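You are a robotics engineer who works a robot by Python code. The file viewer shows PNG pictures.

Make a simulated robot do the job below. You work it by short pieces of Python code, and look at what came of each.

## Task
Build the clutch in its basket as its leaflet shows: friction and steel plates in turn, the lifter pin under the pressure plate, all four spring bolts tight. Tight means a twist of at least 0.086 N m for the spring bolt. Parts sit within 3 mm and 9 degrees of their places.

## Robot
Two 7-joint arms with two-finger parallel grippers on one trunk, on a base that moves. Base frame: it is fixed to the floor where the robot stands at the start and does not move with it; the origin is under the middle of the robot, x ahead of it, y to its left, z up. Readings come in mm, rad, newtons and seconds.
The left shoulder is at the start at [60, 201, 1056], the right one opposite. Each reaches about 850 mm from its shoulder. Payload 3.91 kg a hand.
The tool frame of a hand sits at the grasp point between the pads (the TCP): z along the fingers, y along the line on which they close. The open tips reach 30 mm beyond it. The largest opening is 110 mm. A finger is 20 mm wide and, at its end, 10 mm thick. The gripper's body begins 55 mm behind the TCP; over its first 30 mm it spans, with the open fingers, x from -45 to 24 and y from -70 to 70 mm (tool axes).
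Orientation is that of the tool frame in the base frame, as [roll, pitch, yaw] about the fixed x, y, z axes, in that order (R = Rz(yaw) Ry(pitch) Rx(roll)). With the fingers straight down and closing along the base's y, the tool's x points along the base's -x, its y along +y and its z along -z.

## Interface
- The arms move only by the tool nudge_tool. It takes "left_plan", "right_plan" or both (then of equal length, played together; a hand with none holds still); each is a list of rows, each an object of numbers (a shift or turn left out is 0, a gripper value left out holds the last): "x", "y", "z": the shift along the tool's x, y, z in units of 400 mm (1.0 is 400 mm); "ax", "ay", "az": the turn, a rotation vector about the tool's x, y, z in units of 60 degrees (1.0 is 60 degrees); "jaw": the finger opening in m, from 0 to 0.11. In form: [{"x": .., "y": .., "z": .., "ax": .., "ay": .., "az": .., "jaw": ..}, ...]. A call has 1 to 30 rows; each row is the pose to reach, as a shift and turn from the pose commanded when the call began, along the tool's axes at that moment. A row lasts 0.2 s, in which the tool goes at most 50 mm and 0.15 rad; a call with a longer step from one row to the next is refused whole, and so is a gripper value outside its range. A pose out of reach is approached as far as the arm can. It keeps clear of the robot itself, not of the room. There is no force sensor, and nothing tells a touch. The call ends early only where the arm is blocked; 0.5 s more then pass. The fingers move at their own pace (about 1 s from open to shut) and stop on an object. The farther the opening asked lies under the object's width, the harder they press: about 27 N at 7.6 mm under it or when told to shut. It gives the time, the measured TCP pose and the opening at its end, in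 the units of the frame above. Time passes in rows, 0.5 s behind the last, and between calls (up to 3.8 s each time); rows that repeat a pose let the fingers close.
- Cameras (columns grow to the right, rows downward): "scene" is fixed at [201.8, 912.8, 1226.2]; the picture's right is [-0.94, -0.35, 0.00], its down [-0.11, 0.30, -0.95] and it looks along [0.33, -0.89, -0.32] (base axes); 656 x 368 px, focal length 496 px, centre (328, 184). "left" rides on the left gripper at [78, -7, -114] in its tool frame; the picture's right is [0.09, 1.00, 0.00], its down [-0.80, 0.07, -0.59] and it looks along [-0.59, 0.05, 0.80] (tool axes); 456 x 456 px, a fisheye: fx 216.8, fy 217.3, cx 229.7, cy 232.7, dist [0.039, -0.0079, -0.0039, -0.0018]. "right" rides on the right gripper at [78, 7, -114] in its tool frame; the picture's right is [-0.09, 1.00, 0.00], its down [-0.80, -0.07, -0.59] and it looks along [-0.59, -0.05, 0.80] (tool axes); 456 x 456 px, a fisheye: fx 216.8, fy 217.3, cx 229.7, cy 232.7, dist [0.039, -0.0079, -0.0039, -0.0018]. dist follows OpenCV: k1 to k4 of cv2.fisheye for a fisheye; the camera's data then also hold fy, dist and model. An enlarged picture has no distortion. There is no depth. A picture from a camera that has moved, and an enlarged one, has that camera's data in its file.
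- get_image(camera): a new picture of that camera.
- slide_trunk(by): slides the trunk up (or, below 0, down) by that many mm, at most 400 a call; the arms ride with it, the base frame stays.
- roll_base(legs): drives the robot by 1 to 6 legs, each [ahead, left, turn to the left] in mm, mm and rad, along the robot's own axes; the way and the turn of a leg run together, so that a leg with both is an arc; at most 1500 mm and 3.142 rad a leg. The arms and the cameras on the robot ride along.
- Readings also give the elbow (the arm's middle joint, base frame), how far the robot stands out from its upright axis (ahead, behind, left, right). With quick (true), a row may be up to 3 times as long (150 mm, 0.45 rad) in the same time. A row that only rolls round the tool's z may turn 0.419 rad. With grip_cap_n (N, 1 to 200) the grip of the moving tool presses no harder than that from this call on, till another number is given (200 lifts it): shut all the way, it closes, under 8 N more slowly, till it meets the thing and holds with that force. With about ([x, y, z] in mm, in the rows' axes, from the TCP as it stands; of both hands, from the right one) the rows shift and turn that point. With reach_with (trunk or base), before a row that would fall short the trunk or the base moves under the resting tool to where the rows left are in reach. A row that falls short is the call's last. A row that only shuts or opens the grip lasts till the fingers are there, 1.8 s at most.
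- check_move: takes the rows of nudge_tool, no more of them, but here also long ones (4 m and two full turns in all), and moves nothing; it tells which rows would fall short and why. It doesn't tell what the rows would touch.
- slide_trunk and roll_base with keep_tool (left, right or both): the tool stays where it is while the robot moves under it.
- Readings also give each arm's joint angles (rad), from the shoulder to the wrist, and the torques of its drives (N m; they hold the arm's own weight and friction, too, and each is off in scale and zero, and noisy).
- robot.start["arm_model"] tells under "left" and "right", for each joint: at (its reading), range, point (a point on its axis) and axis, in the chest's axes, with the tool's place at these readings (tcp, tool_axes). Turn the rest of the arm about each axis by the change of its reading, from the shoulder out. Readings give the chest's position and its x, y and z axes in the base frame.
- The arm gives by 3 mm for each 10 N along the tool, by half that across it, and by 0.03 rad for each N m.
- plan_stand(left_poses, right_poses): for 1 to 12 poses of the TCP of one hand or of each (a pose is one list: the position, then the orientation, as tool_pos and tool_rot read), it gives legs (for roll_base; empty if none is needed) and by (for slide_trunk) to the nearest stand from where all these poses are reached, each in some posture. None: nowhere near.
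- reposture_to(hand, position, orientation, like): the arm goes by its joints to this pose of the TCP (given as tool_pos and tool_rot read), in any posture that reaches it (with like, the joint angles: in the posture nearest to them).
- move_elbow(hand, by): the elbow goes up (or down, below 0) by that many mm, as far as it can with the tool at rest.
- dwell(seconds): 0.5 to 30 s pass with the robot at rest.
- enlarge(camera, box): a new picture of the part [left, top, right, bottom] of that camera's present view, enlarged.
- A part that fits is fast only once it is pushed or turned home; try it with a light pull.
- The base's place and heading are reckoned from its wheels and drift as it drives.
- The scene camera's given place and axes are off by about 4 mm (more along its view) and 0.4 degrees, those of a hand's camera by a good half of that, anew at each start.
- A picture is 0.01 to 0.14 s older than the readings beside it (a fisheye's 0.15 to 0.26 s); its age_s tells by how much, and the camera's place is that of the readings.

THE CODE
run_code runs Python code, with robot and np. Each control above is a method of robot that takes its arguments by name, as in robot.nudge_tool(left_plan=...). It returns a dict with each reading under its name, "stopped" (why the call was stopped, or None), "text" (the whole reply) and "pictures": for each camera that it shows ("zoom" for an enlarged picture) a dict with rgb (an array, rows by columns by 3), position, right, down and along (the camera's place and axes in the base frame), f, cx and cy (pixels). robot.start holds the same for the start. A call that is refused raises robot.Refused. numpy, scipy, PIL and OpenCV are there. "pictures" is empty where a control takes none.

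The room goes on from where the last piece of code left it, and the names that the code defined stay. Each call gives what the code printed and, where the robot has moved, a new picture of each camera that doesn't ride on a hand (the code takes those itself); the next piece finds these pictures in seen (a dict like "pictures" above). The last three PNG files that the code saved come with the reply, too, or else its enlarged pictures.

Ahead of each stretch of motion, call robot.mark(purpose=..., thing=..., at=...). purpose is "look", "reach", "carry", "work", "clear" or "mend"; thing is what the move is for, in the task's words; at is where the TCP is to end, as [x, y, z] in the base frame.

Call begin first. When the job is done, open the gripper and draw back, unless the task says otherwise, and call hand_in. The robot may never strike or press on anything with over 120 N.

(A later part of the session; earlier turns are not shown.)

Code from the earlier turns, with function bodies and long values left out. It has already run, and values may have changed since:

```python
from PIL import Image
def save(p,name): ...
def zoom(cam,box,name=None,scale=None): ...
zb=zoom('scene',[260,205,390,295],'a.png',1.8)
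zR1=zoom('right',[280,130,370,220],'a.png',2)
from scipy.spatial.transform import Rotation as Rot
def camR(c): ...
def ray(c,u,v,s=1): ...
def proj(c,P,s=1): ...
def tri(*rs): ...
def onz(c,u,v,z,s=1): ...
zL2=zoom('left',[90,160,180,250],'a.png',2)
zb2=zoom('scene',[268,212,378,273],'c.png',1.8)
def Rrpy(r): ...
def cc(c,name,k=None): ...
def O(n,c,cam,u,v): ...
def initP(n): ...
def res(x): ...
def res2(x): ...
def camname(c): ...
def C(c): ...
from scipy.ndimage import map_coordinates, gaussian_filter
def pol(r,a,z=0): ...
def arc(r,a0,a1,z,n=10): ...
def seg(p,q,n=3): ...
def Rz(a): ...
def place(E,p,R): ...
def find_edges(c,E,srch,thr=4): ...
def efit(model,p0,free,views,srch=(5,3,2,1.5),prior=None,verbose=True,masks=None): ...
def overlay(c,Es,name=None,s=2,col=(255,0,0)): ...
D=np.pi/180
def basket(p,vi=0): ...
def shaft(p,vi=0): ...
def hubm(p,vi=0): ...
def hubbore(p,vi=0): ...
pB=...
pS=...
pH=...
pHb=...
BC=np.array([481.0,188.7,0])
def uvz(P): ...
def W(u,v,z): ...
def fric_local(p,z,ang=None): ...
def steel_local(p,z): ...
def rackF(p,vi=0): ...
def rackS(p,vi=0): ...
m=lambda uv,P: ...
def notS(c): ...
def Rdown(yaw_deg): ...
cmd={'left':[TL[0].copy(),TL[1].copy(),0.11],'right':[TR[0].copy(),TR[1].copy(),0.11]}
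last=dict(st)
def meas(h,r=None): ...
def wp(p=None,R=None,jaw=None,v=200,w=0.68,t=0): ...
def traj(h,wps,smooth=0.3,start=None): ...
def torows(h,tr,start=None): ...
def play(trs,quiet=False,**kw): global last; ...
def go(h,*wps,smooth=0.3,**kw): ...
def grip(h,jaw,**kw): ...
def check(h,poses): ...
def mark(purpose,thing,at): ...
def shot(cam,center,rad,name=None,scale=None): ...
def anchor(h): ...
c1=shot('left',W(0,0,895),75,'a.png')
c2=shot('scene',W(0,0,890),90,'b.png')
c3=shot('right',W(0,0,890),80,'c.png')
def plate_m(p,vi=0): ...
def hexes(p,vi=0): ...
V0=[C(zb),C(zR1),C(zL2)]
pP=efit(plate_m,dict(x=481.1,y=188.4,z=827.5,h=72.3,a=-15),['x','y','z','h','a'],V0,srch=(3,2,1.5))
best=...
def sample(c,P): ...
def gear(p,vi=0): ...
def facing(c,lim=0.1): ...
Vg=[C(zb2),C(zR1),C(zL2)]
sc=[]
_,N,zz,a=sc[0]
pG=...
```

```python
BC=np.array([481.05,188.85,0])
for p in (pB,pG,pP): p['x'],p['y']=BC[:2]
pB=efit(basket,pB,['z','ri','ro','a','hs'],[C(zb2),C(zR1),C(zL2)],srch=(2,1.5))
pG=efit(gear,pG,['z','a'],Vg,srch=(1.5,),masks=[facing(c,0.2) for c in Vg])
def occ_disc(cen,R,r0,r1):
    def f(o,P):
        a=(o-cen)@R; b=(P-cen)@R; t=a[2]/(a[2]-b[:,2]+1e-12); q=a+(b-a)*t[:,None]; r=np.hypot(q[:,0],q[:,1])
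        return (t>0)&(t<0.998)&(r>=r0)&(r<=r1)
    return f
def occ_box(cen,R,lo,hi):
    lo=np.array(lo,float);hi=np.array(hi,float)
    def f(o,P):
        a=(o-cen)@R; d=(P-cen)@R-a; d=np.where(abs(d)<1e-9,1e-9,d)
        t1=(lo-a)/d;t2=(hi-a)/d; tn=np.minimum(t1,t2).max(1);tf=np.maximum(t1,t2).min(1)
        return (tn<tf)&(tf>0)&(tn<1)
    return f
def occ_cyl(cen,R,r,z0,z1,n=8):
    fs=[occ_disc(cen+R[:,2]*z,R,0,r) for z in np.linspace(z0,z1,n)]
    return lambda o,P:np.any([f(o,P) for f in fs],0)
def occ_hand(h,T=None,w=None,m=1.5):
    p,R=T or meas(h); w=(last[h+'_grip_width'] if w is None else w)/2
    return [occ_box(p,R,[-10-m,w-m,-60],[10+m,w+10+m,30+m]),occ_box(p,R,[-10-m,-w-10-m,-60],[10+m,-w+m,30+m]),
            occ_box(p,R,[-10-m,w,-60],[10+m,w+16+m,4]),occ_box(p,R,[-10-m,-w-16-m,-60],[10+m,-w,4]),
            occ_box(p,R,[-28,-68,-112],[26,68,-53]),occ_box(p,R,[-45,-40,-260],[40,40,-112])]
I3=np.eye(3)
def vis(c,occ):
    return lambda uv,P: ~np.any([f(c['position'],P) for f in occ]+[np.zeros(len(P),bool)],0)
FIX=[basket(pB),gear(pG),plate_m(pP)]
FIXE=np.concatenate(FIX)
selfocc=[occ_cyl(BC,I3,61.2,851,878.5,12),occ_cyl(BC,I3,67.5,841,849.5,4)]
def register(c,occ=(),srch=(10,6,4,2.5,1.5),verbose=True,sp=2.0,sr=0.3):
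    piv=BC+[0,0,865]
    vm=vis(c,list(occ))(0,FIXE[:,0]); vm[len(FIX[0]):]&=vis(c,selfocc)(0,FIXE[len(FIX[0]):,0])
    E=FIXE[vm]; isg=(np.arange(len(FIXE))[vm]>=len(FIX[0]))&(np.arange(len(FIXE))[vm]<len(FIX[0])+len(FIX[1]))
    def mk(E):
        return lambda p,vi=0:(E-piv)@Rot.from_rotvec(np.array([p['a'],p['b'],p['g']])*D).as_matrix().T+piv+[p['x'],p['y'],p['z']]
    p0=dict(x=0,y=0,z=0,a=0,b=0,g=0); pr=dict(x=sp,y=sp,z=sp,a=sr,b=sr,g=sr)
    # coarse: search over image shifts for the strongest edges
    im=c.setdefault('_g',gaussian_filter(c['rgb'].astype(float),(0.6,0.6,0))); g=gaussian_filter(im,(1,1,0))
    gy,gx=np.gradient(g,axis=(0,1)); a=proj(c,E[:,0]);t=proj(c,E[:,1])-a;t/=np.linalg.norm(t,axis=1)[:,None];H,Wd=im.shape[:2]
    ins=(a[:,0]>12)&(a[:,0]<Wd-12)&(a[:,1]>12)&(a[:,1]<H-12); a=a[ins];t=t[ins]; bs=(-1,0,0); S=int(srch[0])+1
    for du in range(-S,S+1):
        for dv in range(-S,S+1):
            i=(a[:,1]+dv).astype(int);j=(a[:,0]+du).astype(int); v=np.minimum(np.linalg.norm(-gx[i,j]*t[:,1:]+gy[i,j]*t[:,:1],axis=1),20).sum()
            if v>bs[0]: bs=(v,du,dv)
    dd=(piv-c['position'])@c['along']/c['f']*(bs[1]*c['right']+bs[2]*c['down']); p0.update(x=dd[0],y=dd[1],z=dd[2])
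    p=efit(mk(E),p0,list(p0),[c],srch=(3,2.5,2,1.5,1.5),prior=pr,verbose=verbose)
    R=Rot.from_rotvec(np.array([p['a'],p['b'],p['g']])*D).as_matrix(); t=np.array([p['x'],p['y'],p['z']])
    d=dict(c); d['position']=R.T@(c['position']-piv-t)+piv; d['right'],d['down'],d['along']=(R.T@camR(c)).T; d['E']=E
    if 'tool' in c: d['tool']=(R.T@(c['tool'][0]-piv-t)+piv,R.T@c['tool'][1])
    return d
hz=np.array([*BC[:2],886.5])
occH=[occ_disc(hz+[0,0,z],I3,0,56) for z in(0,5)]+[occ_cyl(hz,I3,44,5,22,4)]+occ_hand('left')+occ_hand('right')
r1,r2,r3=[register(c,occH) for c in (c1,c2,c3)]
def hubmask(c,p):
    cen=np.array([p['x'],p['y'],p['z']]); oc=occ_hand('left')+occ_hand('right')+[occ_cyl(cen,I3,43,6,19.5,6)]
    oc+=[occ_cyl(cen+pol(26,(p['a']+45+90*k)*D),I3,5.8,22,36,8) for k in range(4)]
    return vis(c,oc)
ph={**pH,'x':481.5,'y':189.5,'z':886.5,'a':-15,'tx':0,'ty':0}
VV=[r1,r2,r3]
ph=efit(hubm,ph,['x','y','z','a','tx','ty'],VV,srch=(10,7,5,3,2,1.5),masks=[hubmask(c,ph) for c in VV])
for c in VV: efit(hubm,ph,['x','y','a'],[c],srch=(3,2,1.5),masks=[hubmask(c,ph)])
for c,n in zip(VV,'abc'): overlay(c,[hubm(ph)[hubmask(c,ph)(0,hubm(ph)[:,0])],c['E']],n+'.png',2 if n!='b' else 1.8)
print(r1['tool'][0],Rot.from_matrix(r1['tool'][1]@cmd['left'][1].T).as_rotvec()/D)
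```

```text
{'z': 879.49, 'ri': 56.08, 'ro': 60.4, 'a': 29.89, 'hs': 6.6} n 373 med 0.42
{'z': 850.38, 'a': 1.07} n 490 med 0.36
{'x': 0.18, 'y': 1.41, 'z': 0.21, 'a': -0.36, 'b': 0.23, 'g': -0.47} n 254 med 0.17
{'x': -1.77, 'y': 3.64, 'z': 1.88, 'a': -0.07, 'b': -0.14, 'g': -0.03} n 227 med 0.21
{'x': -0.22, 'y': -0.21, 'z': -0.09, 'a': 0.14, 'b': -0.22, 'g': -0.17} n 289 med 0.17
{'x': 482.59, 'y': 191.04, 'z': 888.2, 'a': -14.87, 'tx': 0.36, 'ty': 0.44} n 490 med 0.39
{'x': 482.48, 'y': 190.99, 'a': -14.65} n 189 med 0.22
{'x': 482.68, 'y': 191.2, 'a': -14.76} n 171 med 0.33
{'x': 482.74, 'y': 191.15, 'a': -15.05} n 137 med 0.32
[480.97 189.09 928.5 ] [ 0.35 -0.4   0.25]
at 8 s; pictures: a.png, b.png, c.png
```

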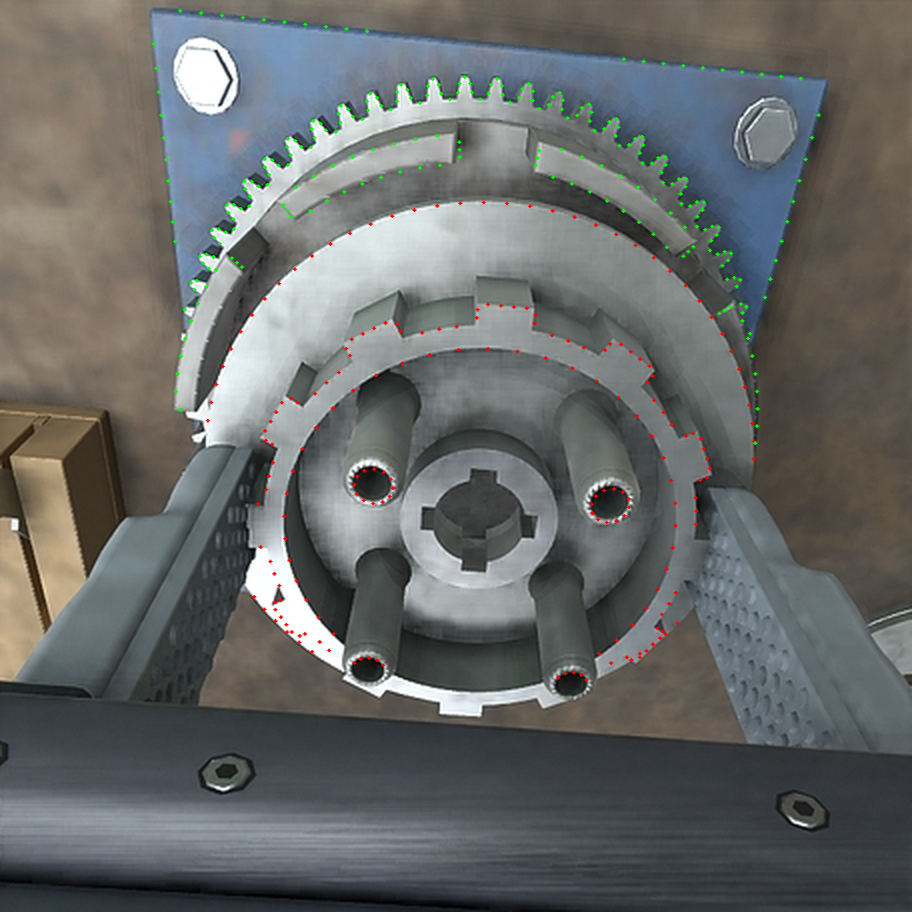

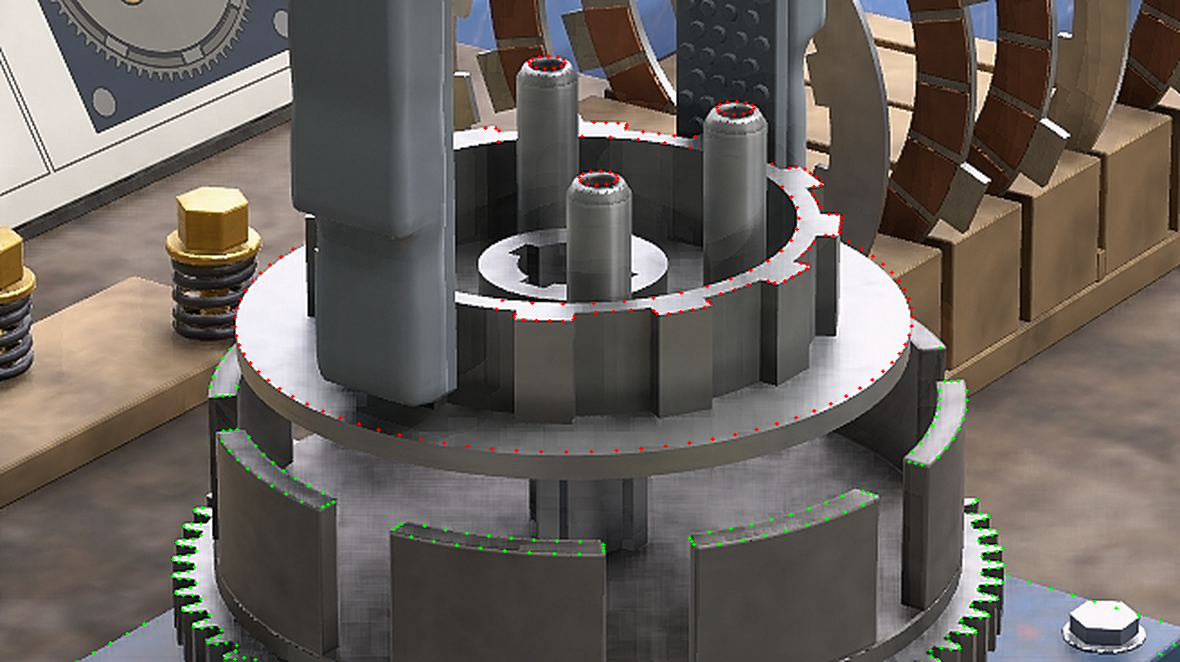

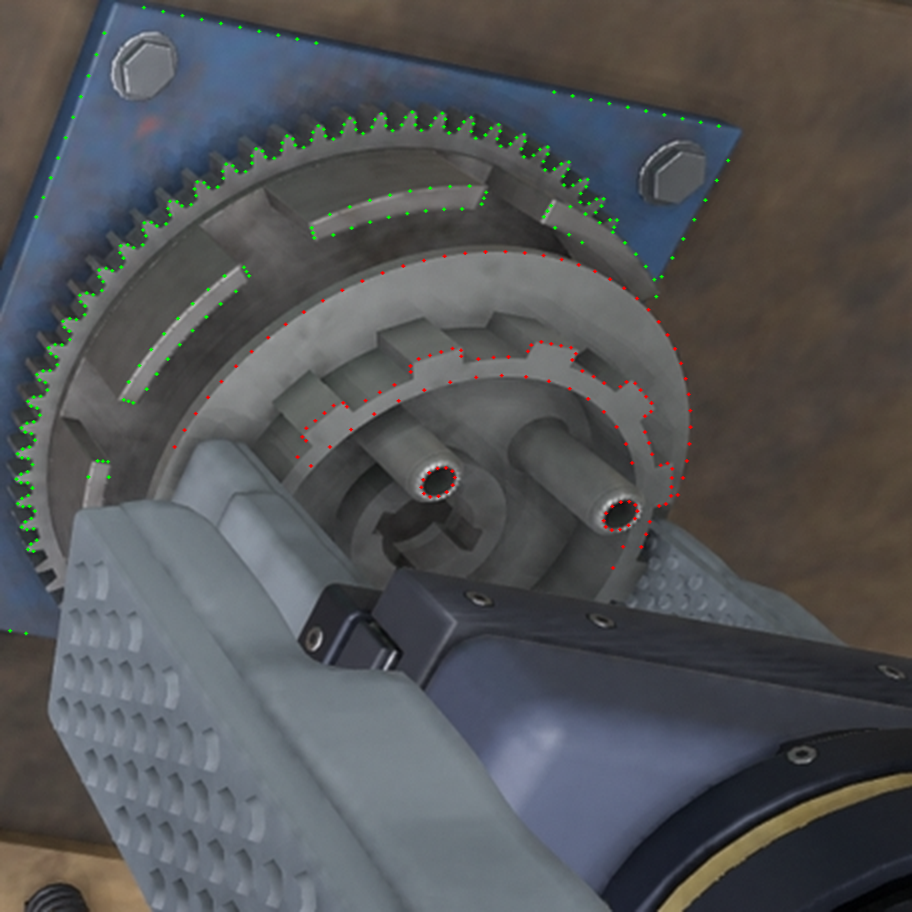

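```python
def carry_pose(h,po,Ro,pt,Rt):
    """hand command that takes a held thing from pose (po,Ro) to (pt,Rt)"""
    dR=Rt@Ro.T; return np.array(pt)+dR@(cmd[h][0]-po),dR@cmd[h][1]
def hubpose(p): return np.array([p['x'],p['y'],p['z']]),Rot.from_rotvec([p['tx']*D,p['ty']*D,0]).as_matrix()@Rz(p['a']*D)
po,Ro=hubpose(ph)
pa,Ra=carry_pose('left',po,Ro,BC+[0,0,885],Rz(-15*D)); pb_,Rb=carry_pose('left',po,Ro,BC+[0,0,871.5],Rz(-15*D))
go('left',wp(pa,Ra,v=30),wp(pb_,Rb,v=40))
def look_hub(zg):
    global VV
    cs=[shot('left',W(0,0,zg+10),78),shot('scene',W(0,0,zg+5),90),shot('right',W(0,0,zg+5),80)]
    hz=BC+[0,0,zg]
    occH=[occ_disc(hz+[0,0,z],I3,0,55) for z in(0,5)]+[occ_cyl(hz,I3,44,5,22,4)]+occ_hand('left')+occ_hand('right')
    VV=[register(cs[0],occH),cs[1],register(cs[2],occH)]
    p={**pH,'x':BC[0],'y':BC[1],'z':zg,'a':-15,'tx':0,'ty':0}
    wall=[occ_disc(BC+[0,0,z],I3,55.5,61.5) for z in np.arange(856,880.1,2)]
    ms=[(lambda c:(lambda uv,P:hubmask(c,p)(uv,P)&vis(c,wall)(uv,P)))(c) for c in VV]
    p=efit(hubm,p,['x','y','z','a','tx','ty'],VV,srch=(7,5,3,2,1.5),masks=ms)
    for c,m in zip(VV,ms): efit(hubm,p,['x','y','a'],[c],srch=(3,2,1.5),masks=[m])
    for c,n,m in zip(VV,'abc',ms): overlay(c,[hubm(p)[m(0,hubm(p)[:,0])]]+([c['E']] if 'E' in c else []),n+'.png',2 if n!='b' else 1.8)
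    print('hub offset',p['x']-BC[0],p['y']-BC[1],'tool',VV[0]['tool'][0],'cmd',cmd['left'][0])
    return p
ph=look_hub(871.5)
```

```text
left t 9.6 pos [478.  188.1 913.8] err [-1.15  1.33  1.5 ] rot err deg [-0.07 -0.16  0.02] jaw 83.6 q [-0.03  0.61  0.07  1.74 -0.51  0.87  0.17]
{'x': -1.73, 'y': 2.54, 'z': 1.14, 'a': -0.24, 'b': 0.11, 'g': -0.35} n 279 med 0.19
{'x': -0.24, 'y': 0.03, 'z': -0.32, 'a': 0.06, 'b': -0.06, 'g': -0.17} n 316 med 0.2
{'x': 480.25, 'y': 188.41, 'z': 873.25, 'a': -14.72, 'tx': 0.02, 'ty': -0.59} n 457 med 0.38
{'x': 480.31, 'y': 188.37, 'a': -14.63} n 195 med 0.26
{'x': 479.76, 'y': 188.29, 'a': -14.77} n 155 med 0.16
{'x': 480.41, 'y': 188.63, 'a': -15.0} n 142 med 0.31
hub offset -0.7999416578151681 -0.4432969741585566 tool [479.65 185.35 912.64] cmd [479.15 186.77 912.3 ]
at 10 s; pictures: scene, a.png, b.png, c.png
```

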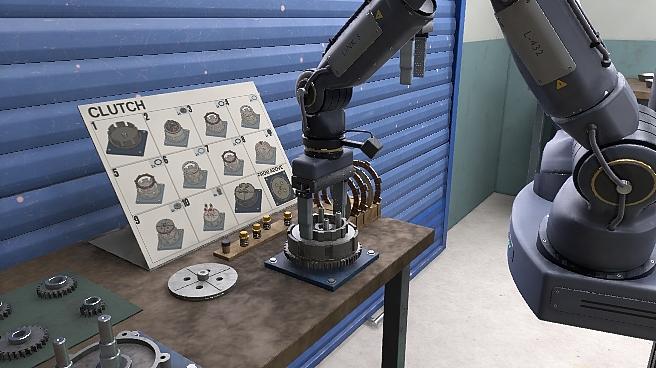

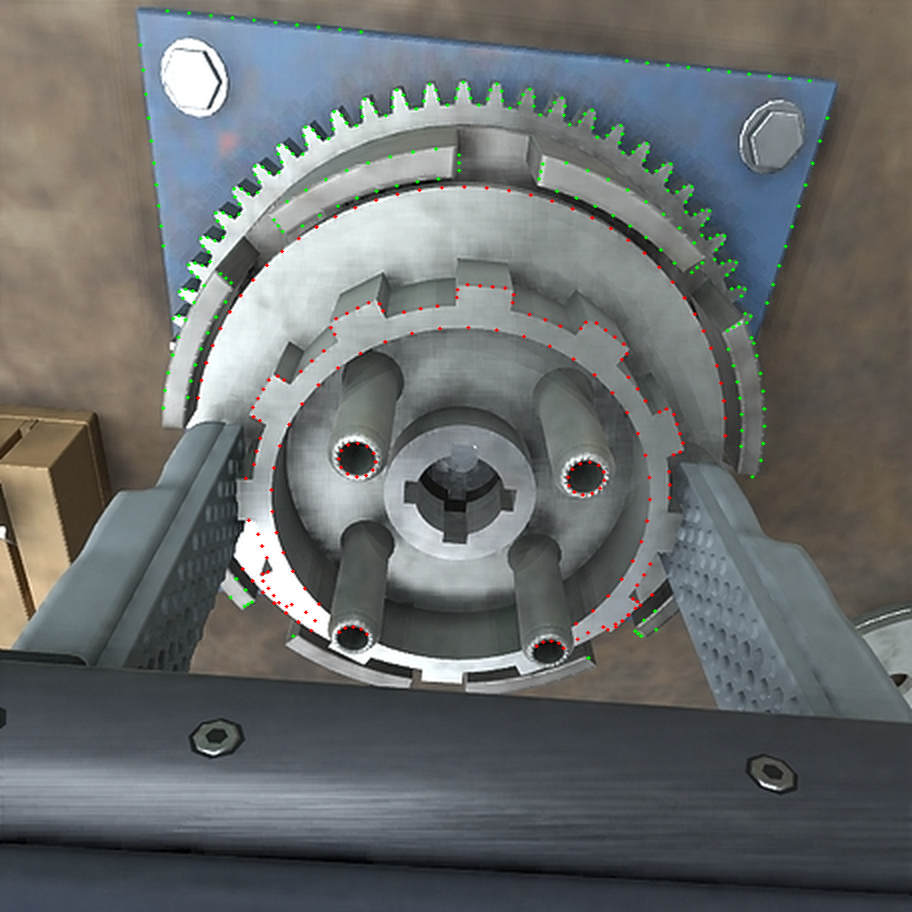

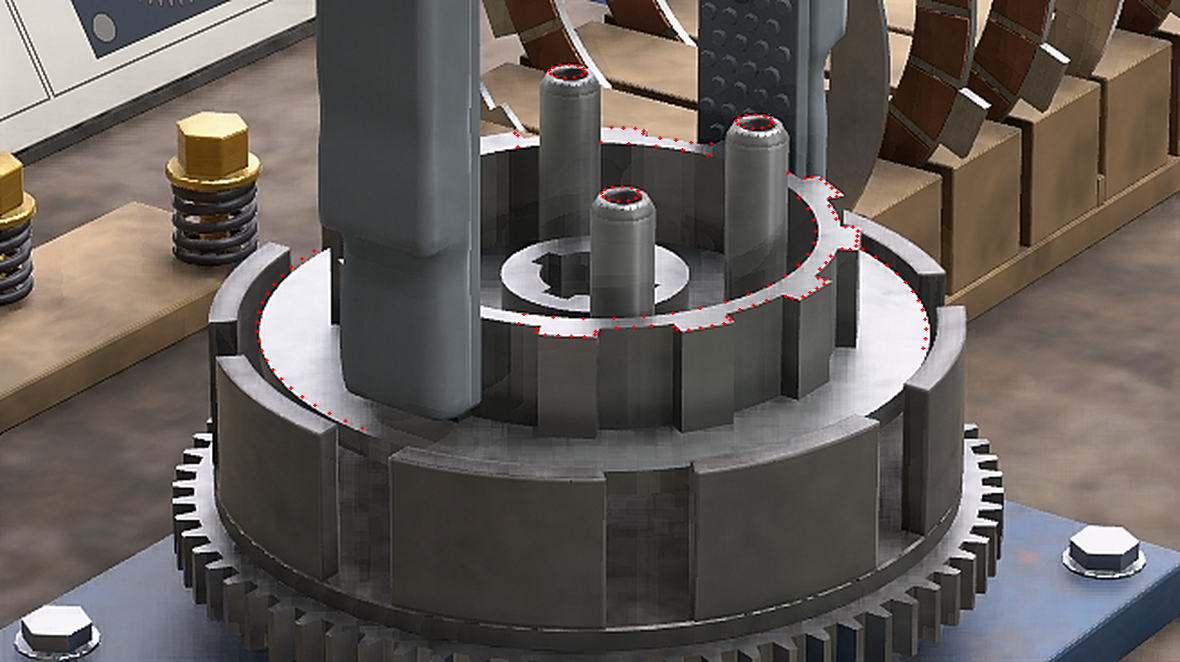

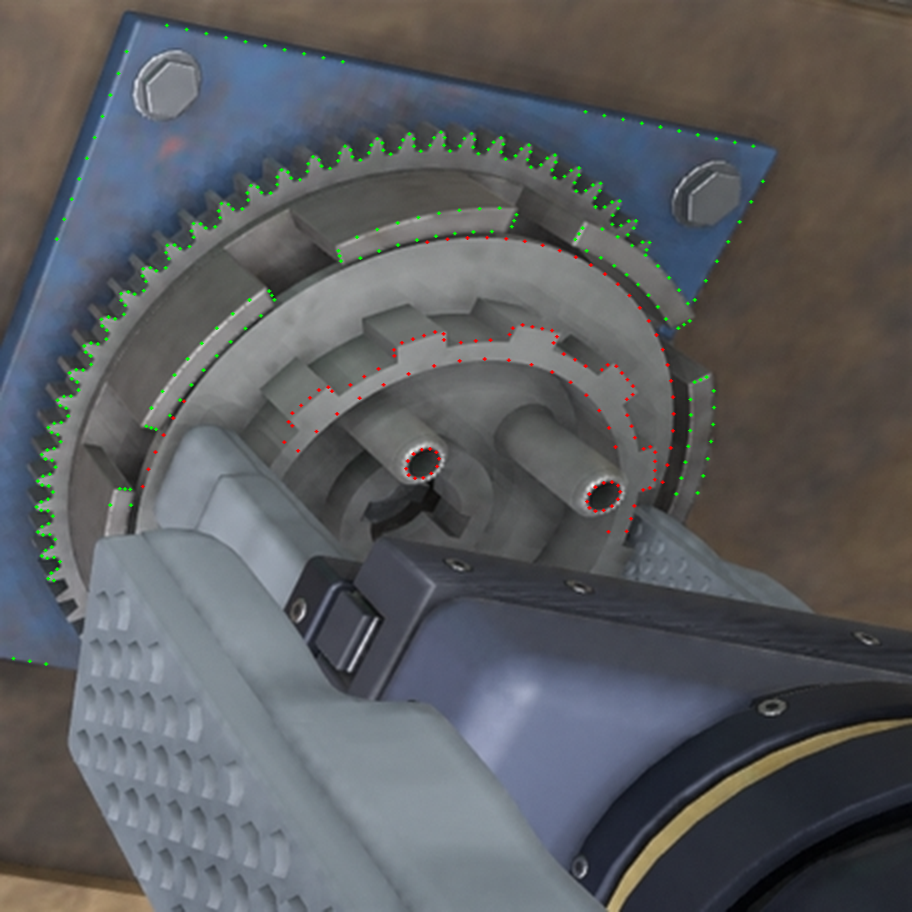

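```python
p0=cmd['left'][0].copy()
go('left',wp(p0+[0.85,0.45,-2],v=15),wp(p0+[0.85,0.45,-10],v=20))
ph=look_hub(864); print(last['left_joint torques'])
```

```text
left t 10.9 pos [479.3 187.9 901.2] err [-0.7   0.68 -1.1 ] rot err deg [-0.   -0.35 -0.09] jaw 83.6 q [-0.02  0.64  0.07  1.75 -0.52  0.84  0.18]
{'x': -0.89, 'y': 1.39, 'z': -0.08, 'a': -0.25, 'b': 0.23, 'g': -0.52} n 265 med 0.18
{'x': -0.37, 'y': -0.33, 'z': -0.32, 'a': 0.04, 'b': -0.09, 'g': -0.19} n 314 med 0.23
{'x': 480.9, 'y': 188.47, 'z': 862.25, 'a': -14.9, 'tx': 0.03, 'ty': -0.82} n 360 med 0.35
{'x': 481.06, 'y': 188.45, 'a': -14.66} n 185 med 0.23
{'x': 480.52, 'y': 188.31, 'a': -14.84} n 134 med 0.19
{'x': 481.24, 'y': 188.77, 'a': -14.93} n 116 med 0.35
hub offset -0.1509568053863859 -0.37753677652091255 tool [480.07 186.35 901.26] cmd [480.   187.22 902.3 ]
[-6.55, -9.05, 3.74, -4.09, 0.12, 0.32, -0.18]
at 11 s; pictures: scene, a.png, b.png, c.png
```

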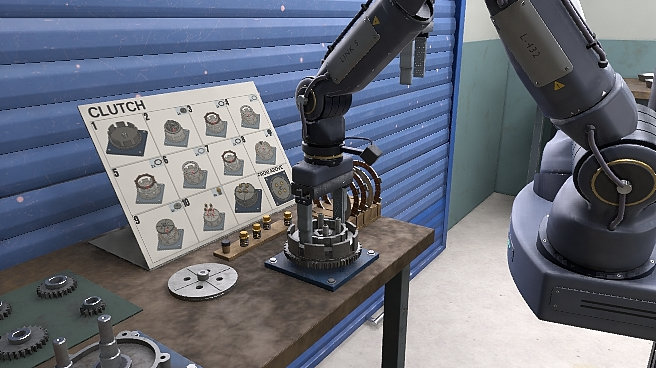

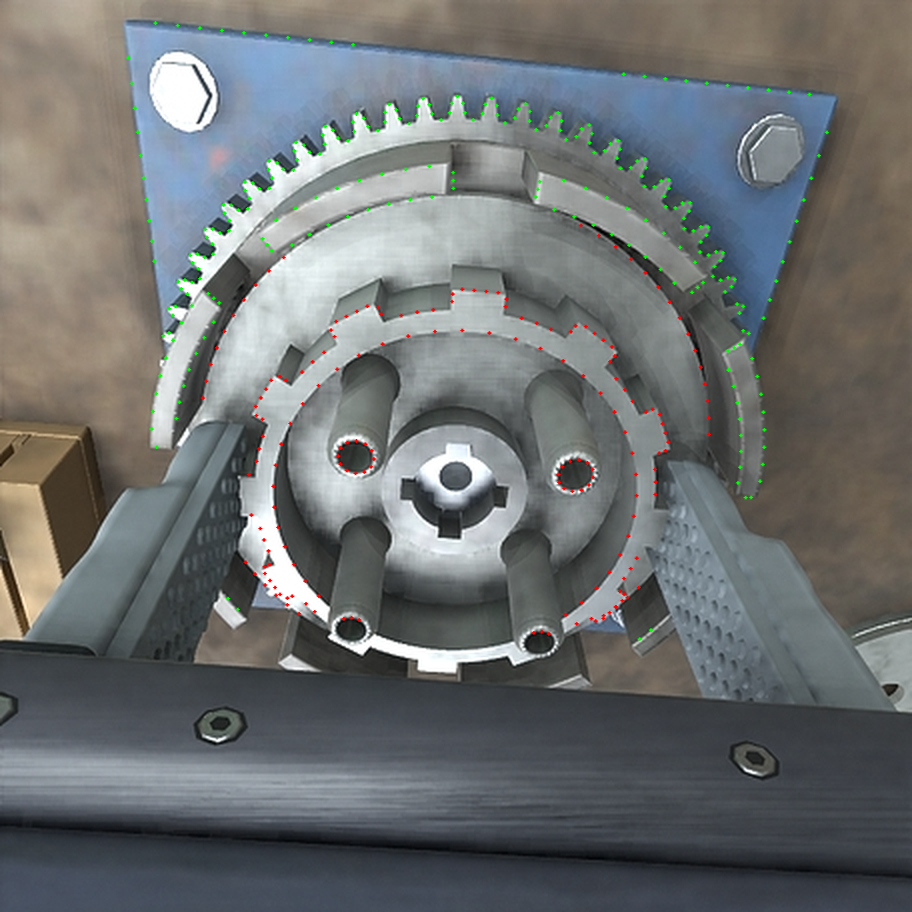

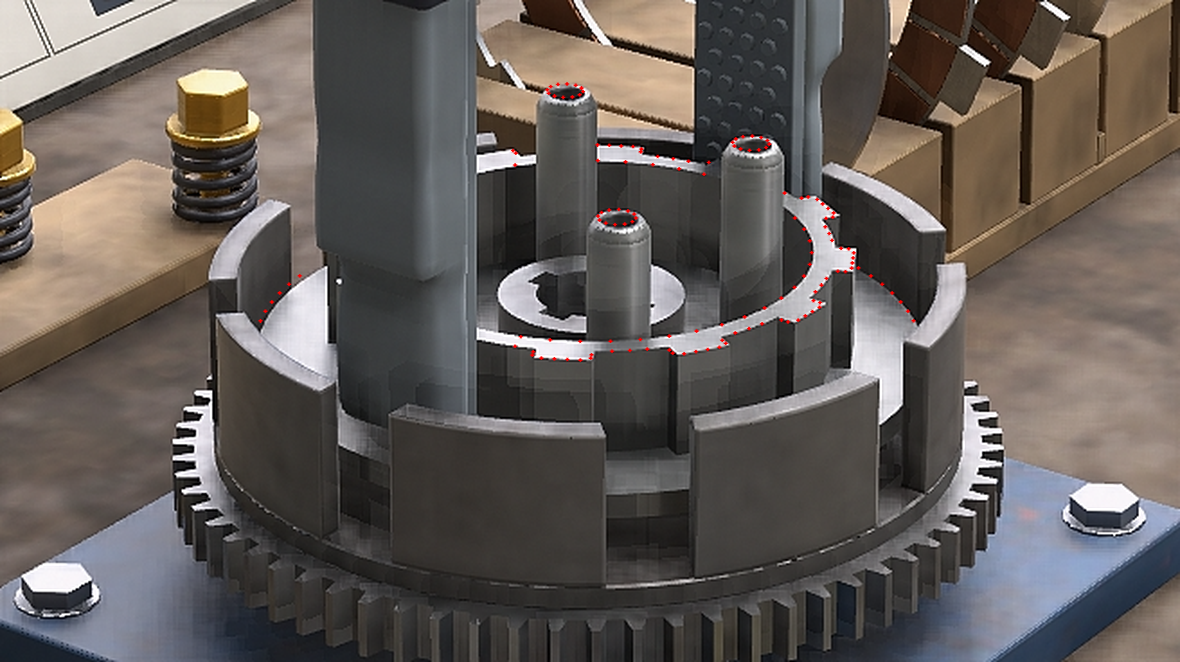

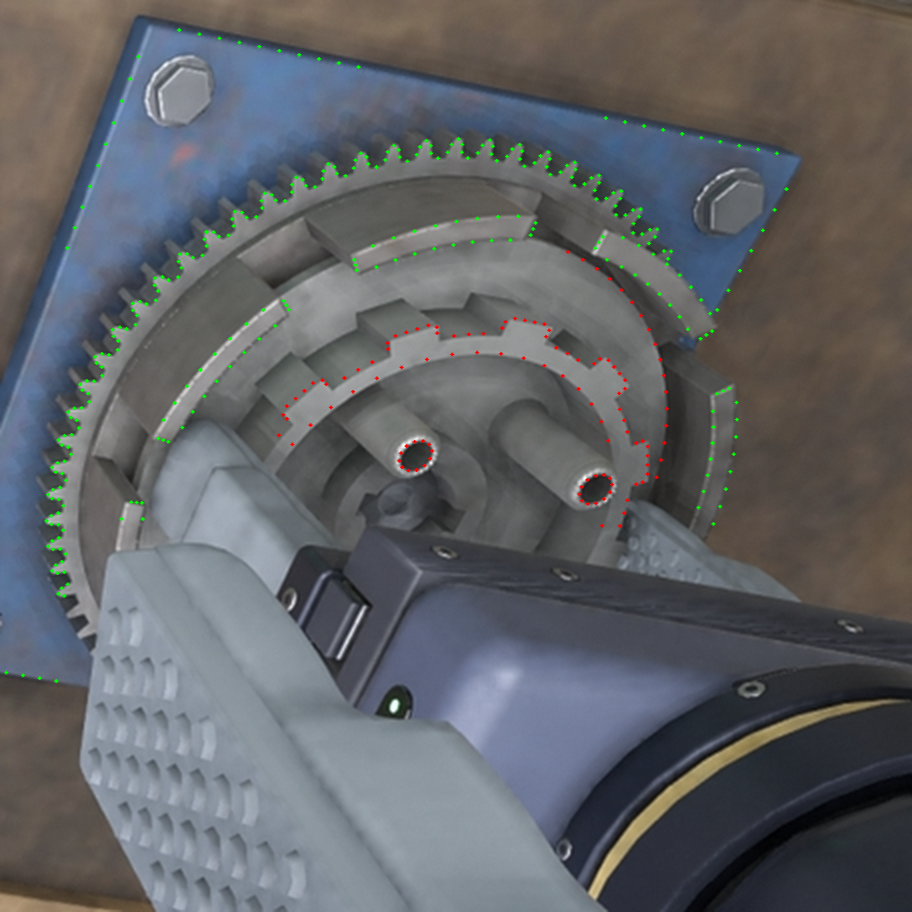

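```python
p0=cmd['left'][0].copy()
go('left',wp(p0+[0.2,0.3,-11.5],v=20))
ph=look_hub(855); print(last['left_joint torques'])
```

```text
left t 12.2 pos [481.2 189.9 894.4] err [1.   2.38 3.6 ] rot err deg [-0.   -0.35  0.02] jaw 83.6 q [-0.02  0.66  0.06  1.74 -0.53  0.83  0.18]
{'x': 0.35, 'y': 0.03, 'z': 1.67, 'a': -0.16, 'b': 0.03, 'g': -0.46} n 262 med 0.19
{'x': -0.19, 'y': -0.28, 'z': -0.68, 'a': 0.03, 'b': -0.02, 'g': -0.17} n 316 med 0.2
{'x': 481.64, 'y': 188.46, 'z': 853.95, 'a': -14.68, 'tx': -0.0, 'ty': -0.0} n 435 med 0.38
{'x': 481.65, 'y': 188.51, 'a': -14.68} n 195 med 0.23
{'x': 481.34, 'y': 188.04, 'a': -14.89} n 131 med 0.14
{'x': 481.73, 'y': 188.44, 'a': -14.92} n 112 med 0.34
hub offset 0.5932957740691904 -0.3883879973996045 tool [480.83 189.79 892.73] cmd [480.2  187.52 890.8 ]
[-6.2, -7.18, 2.02, -3.13, -0.28, -0.61, -0.12]
at 12 s; pictures: scene, a.png, b.png, c.png
```

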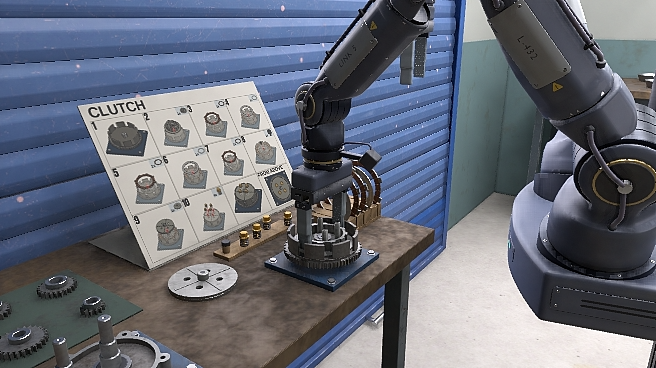

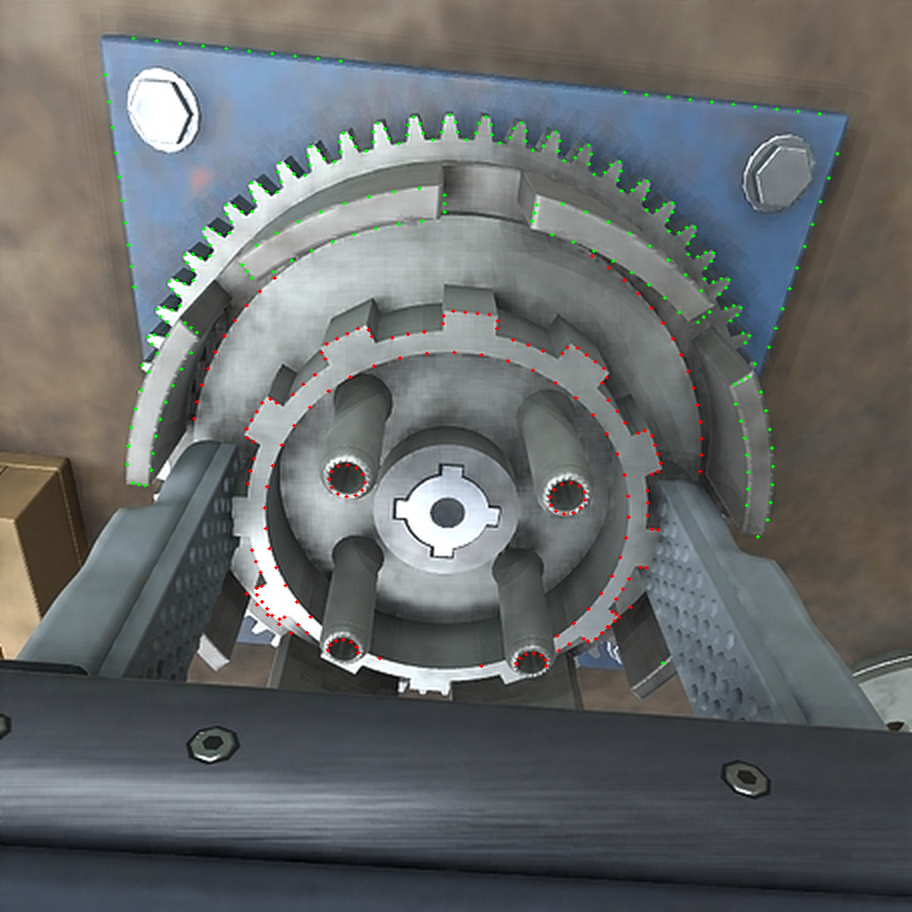

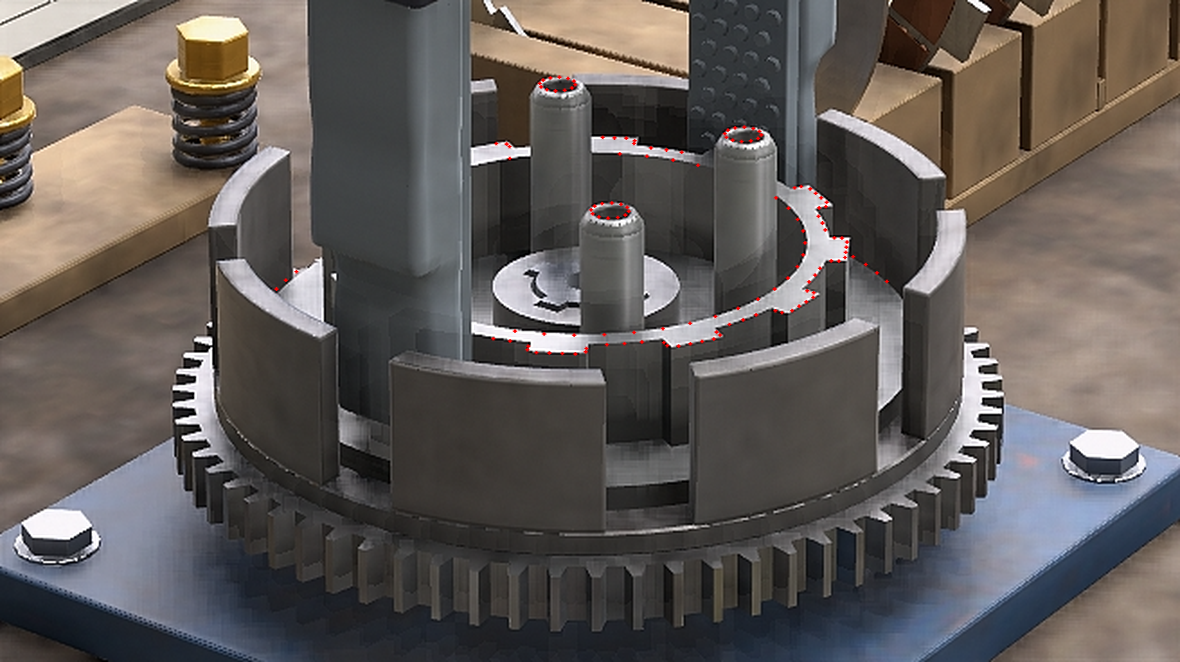

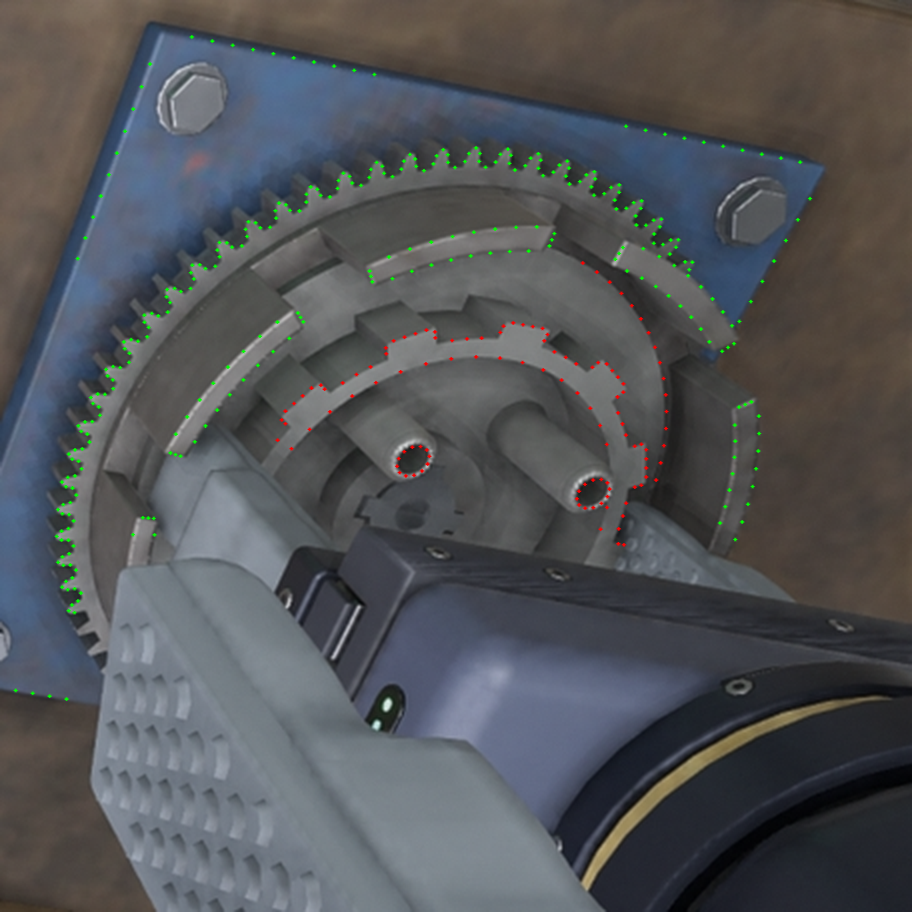

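```python
c=shot('left',W(0,0,868),22)
rr=register(shot('left',W(0,0,865),78),occ_hand('left')+[occ_cyl(BC+[0,0,854],I3,44,5,22,4)])
def samecam(c,r):
    d=dict(c); d.update({k:r[k] for k in('position','right','down','along')}); return d
c=samecam(c,rr)
q1=efit(shaft,{**pS,'x':BC[0],'y':BC[1]},['x','y','a'],[c],srch=(4,3,2))
q2=efit(hubbore,{**pHb,'x':ph['x'],'y':ph['y'],'z':867.1,'a':-15},['x','y','z','a'],[c],srch=(4,3,2))
overlay(c,[shaft(q1),hubbore(q2)],'a.png',2);
Image.fromarray(c['rgb']).resize((912,912),Image.LANCZOS).save('b.png')
```

```text
{'x': 0.35, 'y': 0.03, 'z': 1.67, 'a': -0.17, 'b': 0.03, 'g': -0.47} n 261 med 0.18
{'x': 481.02, 'y': 188.86, 'a': -14.78} n 84 med 0.26
{'x': 481.64, 'y': 188.51, 'z': 867.16, 'a': -14.69} n 89 med 0.24
at 12 s; pictures: a.png, b.png
```

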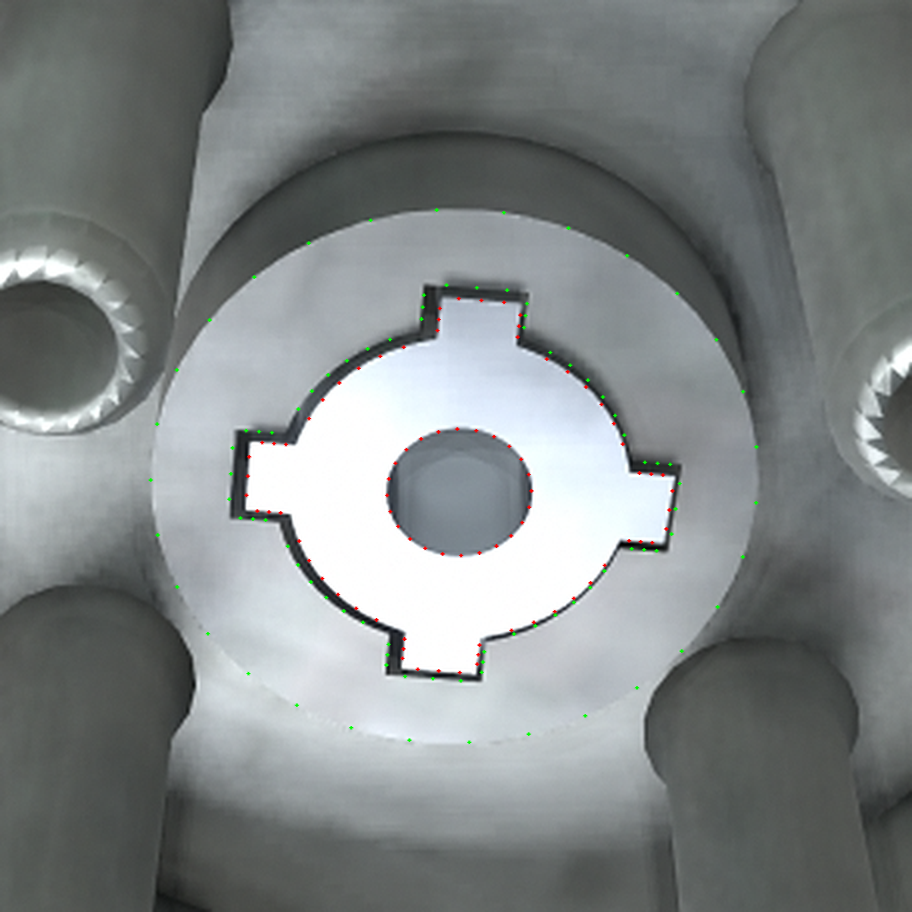

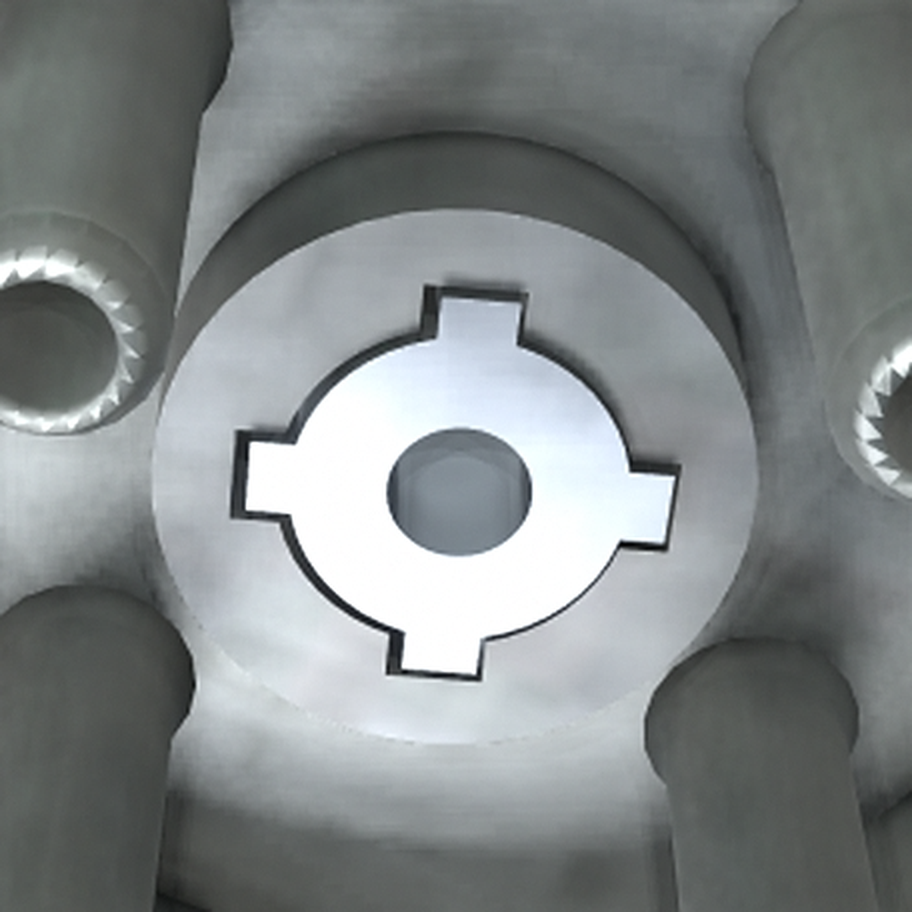

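```python
p0=cmd['left'][0].copy()
go('left',wp(p0+[-0.6,0.4,3.0],v=15))
def borecheck():
    rr=register(shot('left',W(0,0,865),78),occ_hand('left')+[occ_cyl(BC+[0,0,854],I3,44,5,22,4)])
    c=samecam(shot('left',W(0,0,868),22),rr)
    q1=efit(shaft,{**pS,'x':BC[0],'y':BC[1]},['x','y','a'],[c],srch=(4,3,2))
    q2=efit(hubbore,{**pHb,'x':ph['x'],'y':ph['y'],'z':867.1,'a':-15},['x','y','z','a'],[c],srch=(8,4,3,2))
    Image.fromarray(c['rgb']).resize((912,912),Image.LANCZOS).save('b.png')
ph=look_hub(854.5); borecheck(); print(last['left_joint torques'])
```

```text
left t 13.1 pos [479.  189.8 893.4] err [-0.6   1.88 -0.4 ] rot err deg [-0.   -0.35 -0.09] jaw 83.6 q [-0.02  0.65  0.06  1.75 -0.53  0.82  0.18]
{'x': -0.74, 'y': 0.63, 'z': 1.02, 'a': -0.23, 'b': 0.21, 'g': -0.45} n 257 med 0.17
{'x': -0.17, 'y': -0.29, 'z': -0.29, 'a': 0.04, 'b': -0.01, 'g': -0.18} n 315 med 0.22
{'x': 480.7, 'y': 188.8, 'z': 854.09, 'a': -14.81, 'tx': -0.15, 'ty': 0.05} n 414 med 0.37
{'x': 480.72, 'y': 188.88, 'a': -14.76} n 172 med 0.33
{'x': 480.39, 'y': 188.42, 'a': -15.01} n 126 med 0.18
{'x': 480.77, 'y': 188.77, 'a': -14.98} n 111 med 0.27
hub offset -0.3500579393240173 -0.04770297784864397 tool [479.64 189.05 892.38] cmd [479.6  187.92 893.8 ]
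{'x': -0.74, 'y': 0.64, 'z': 0.99, 'a': -0.24, 'b': 0.21, 'g': -0.44} n 258 med 0.18
{'x': 480.98, 'y': 188.82, 'a': -14.84} n 84 med 0.15
{'x': 480.91, 'y': 188.88, 'z': 866.84, 'a': -14.8} n 76 med 0.22
[-5.8, -9.96, 2.77, -4.02, -0.19, 0.44, -0.16]
at 13 s; pictures: scene, a.png, c.png, b.png
```

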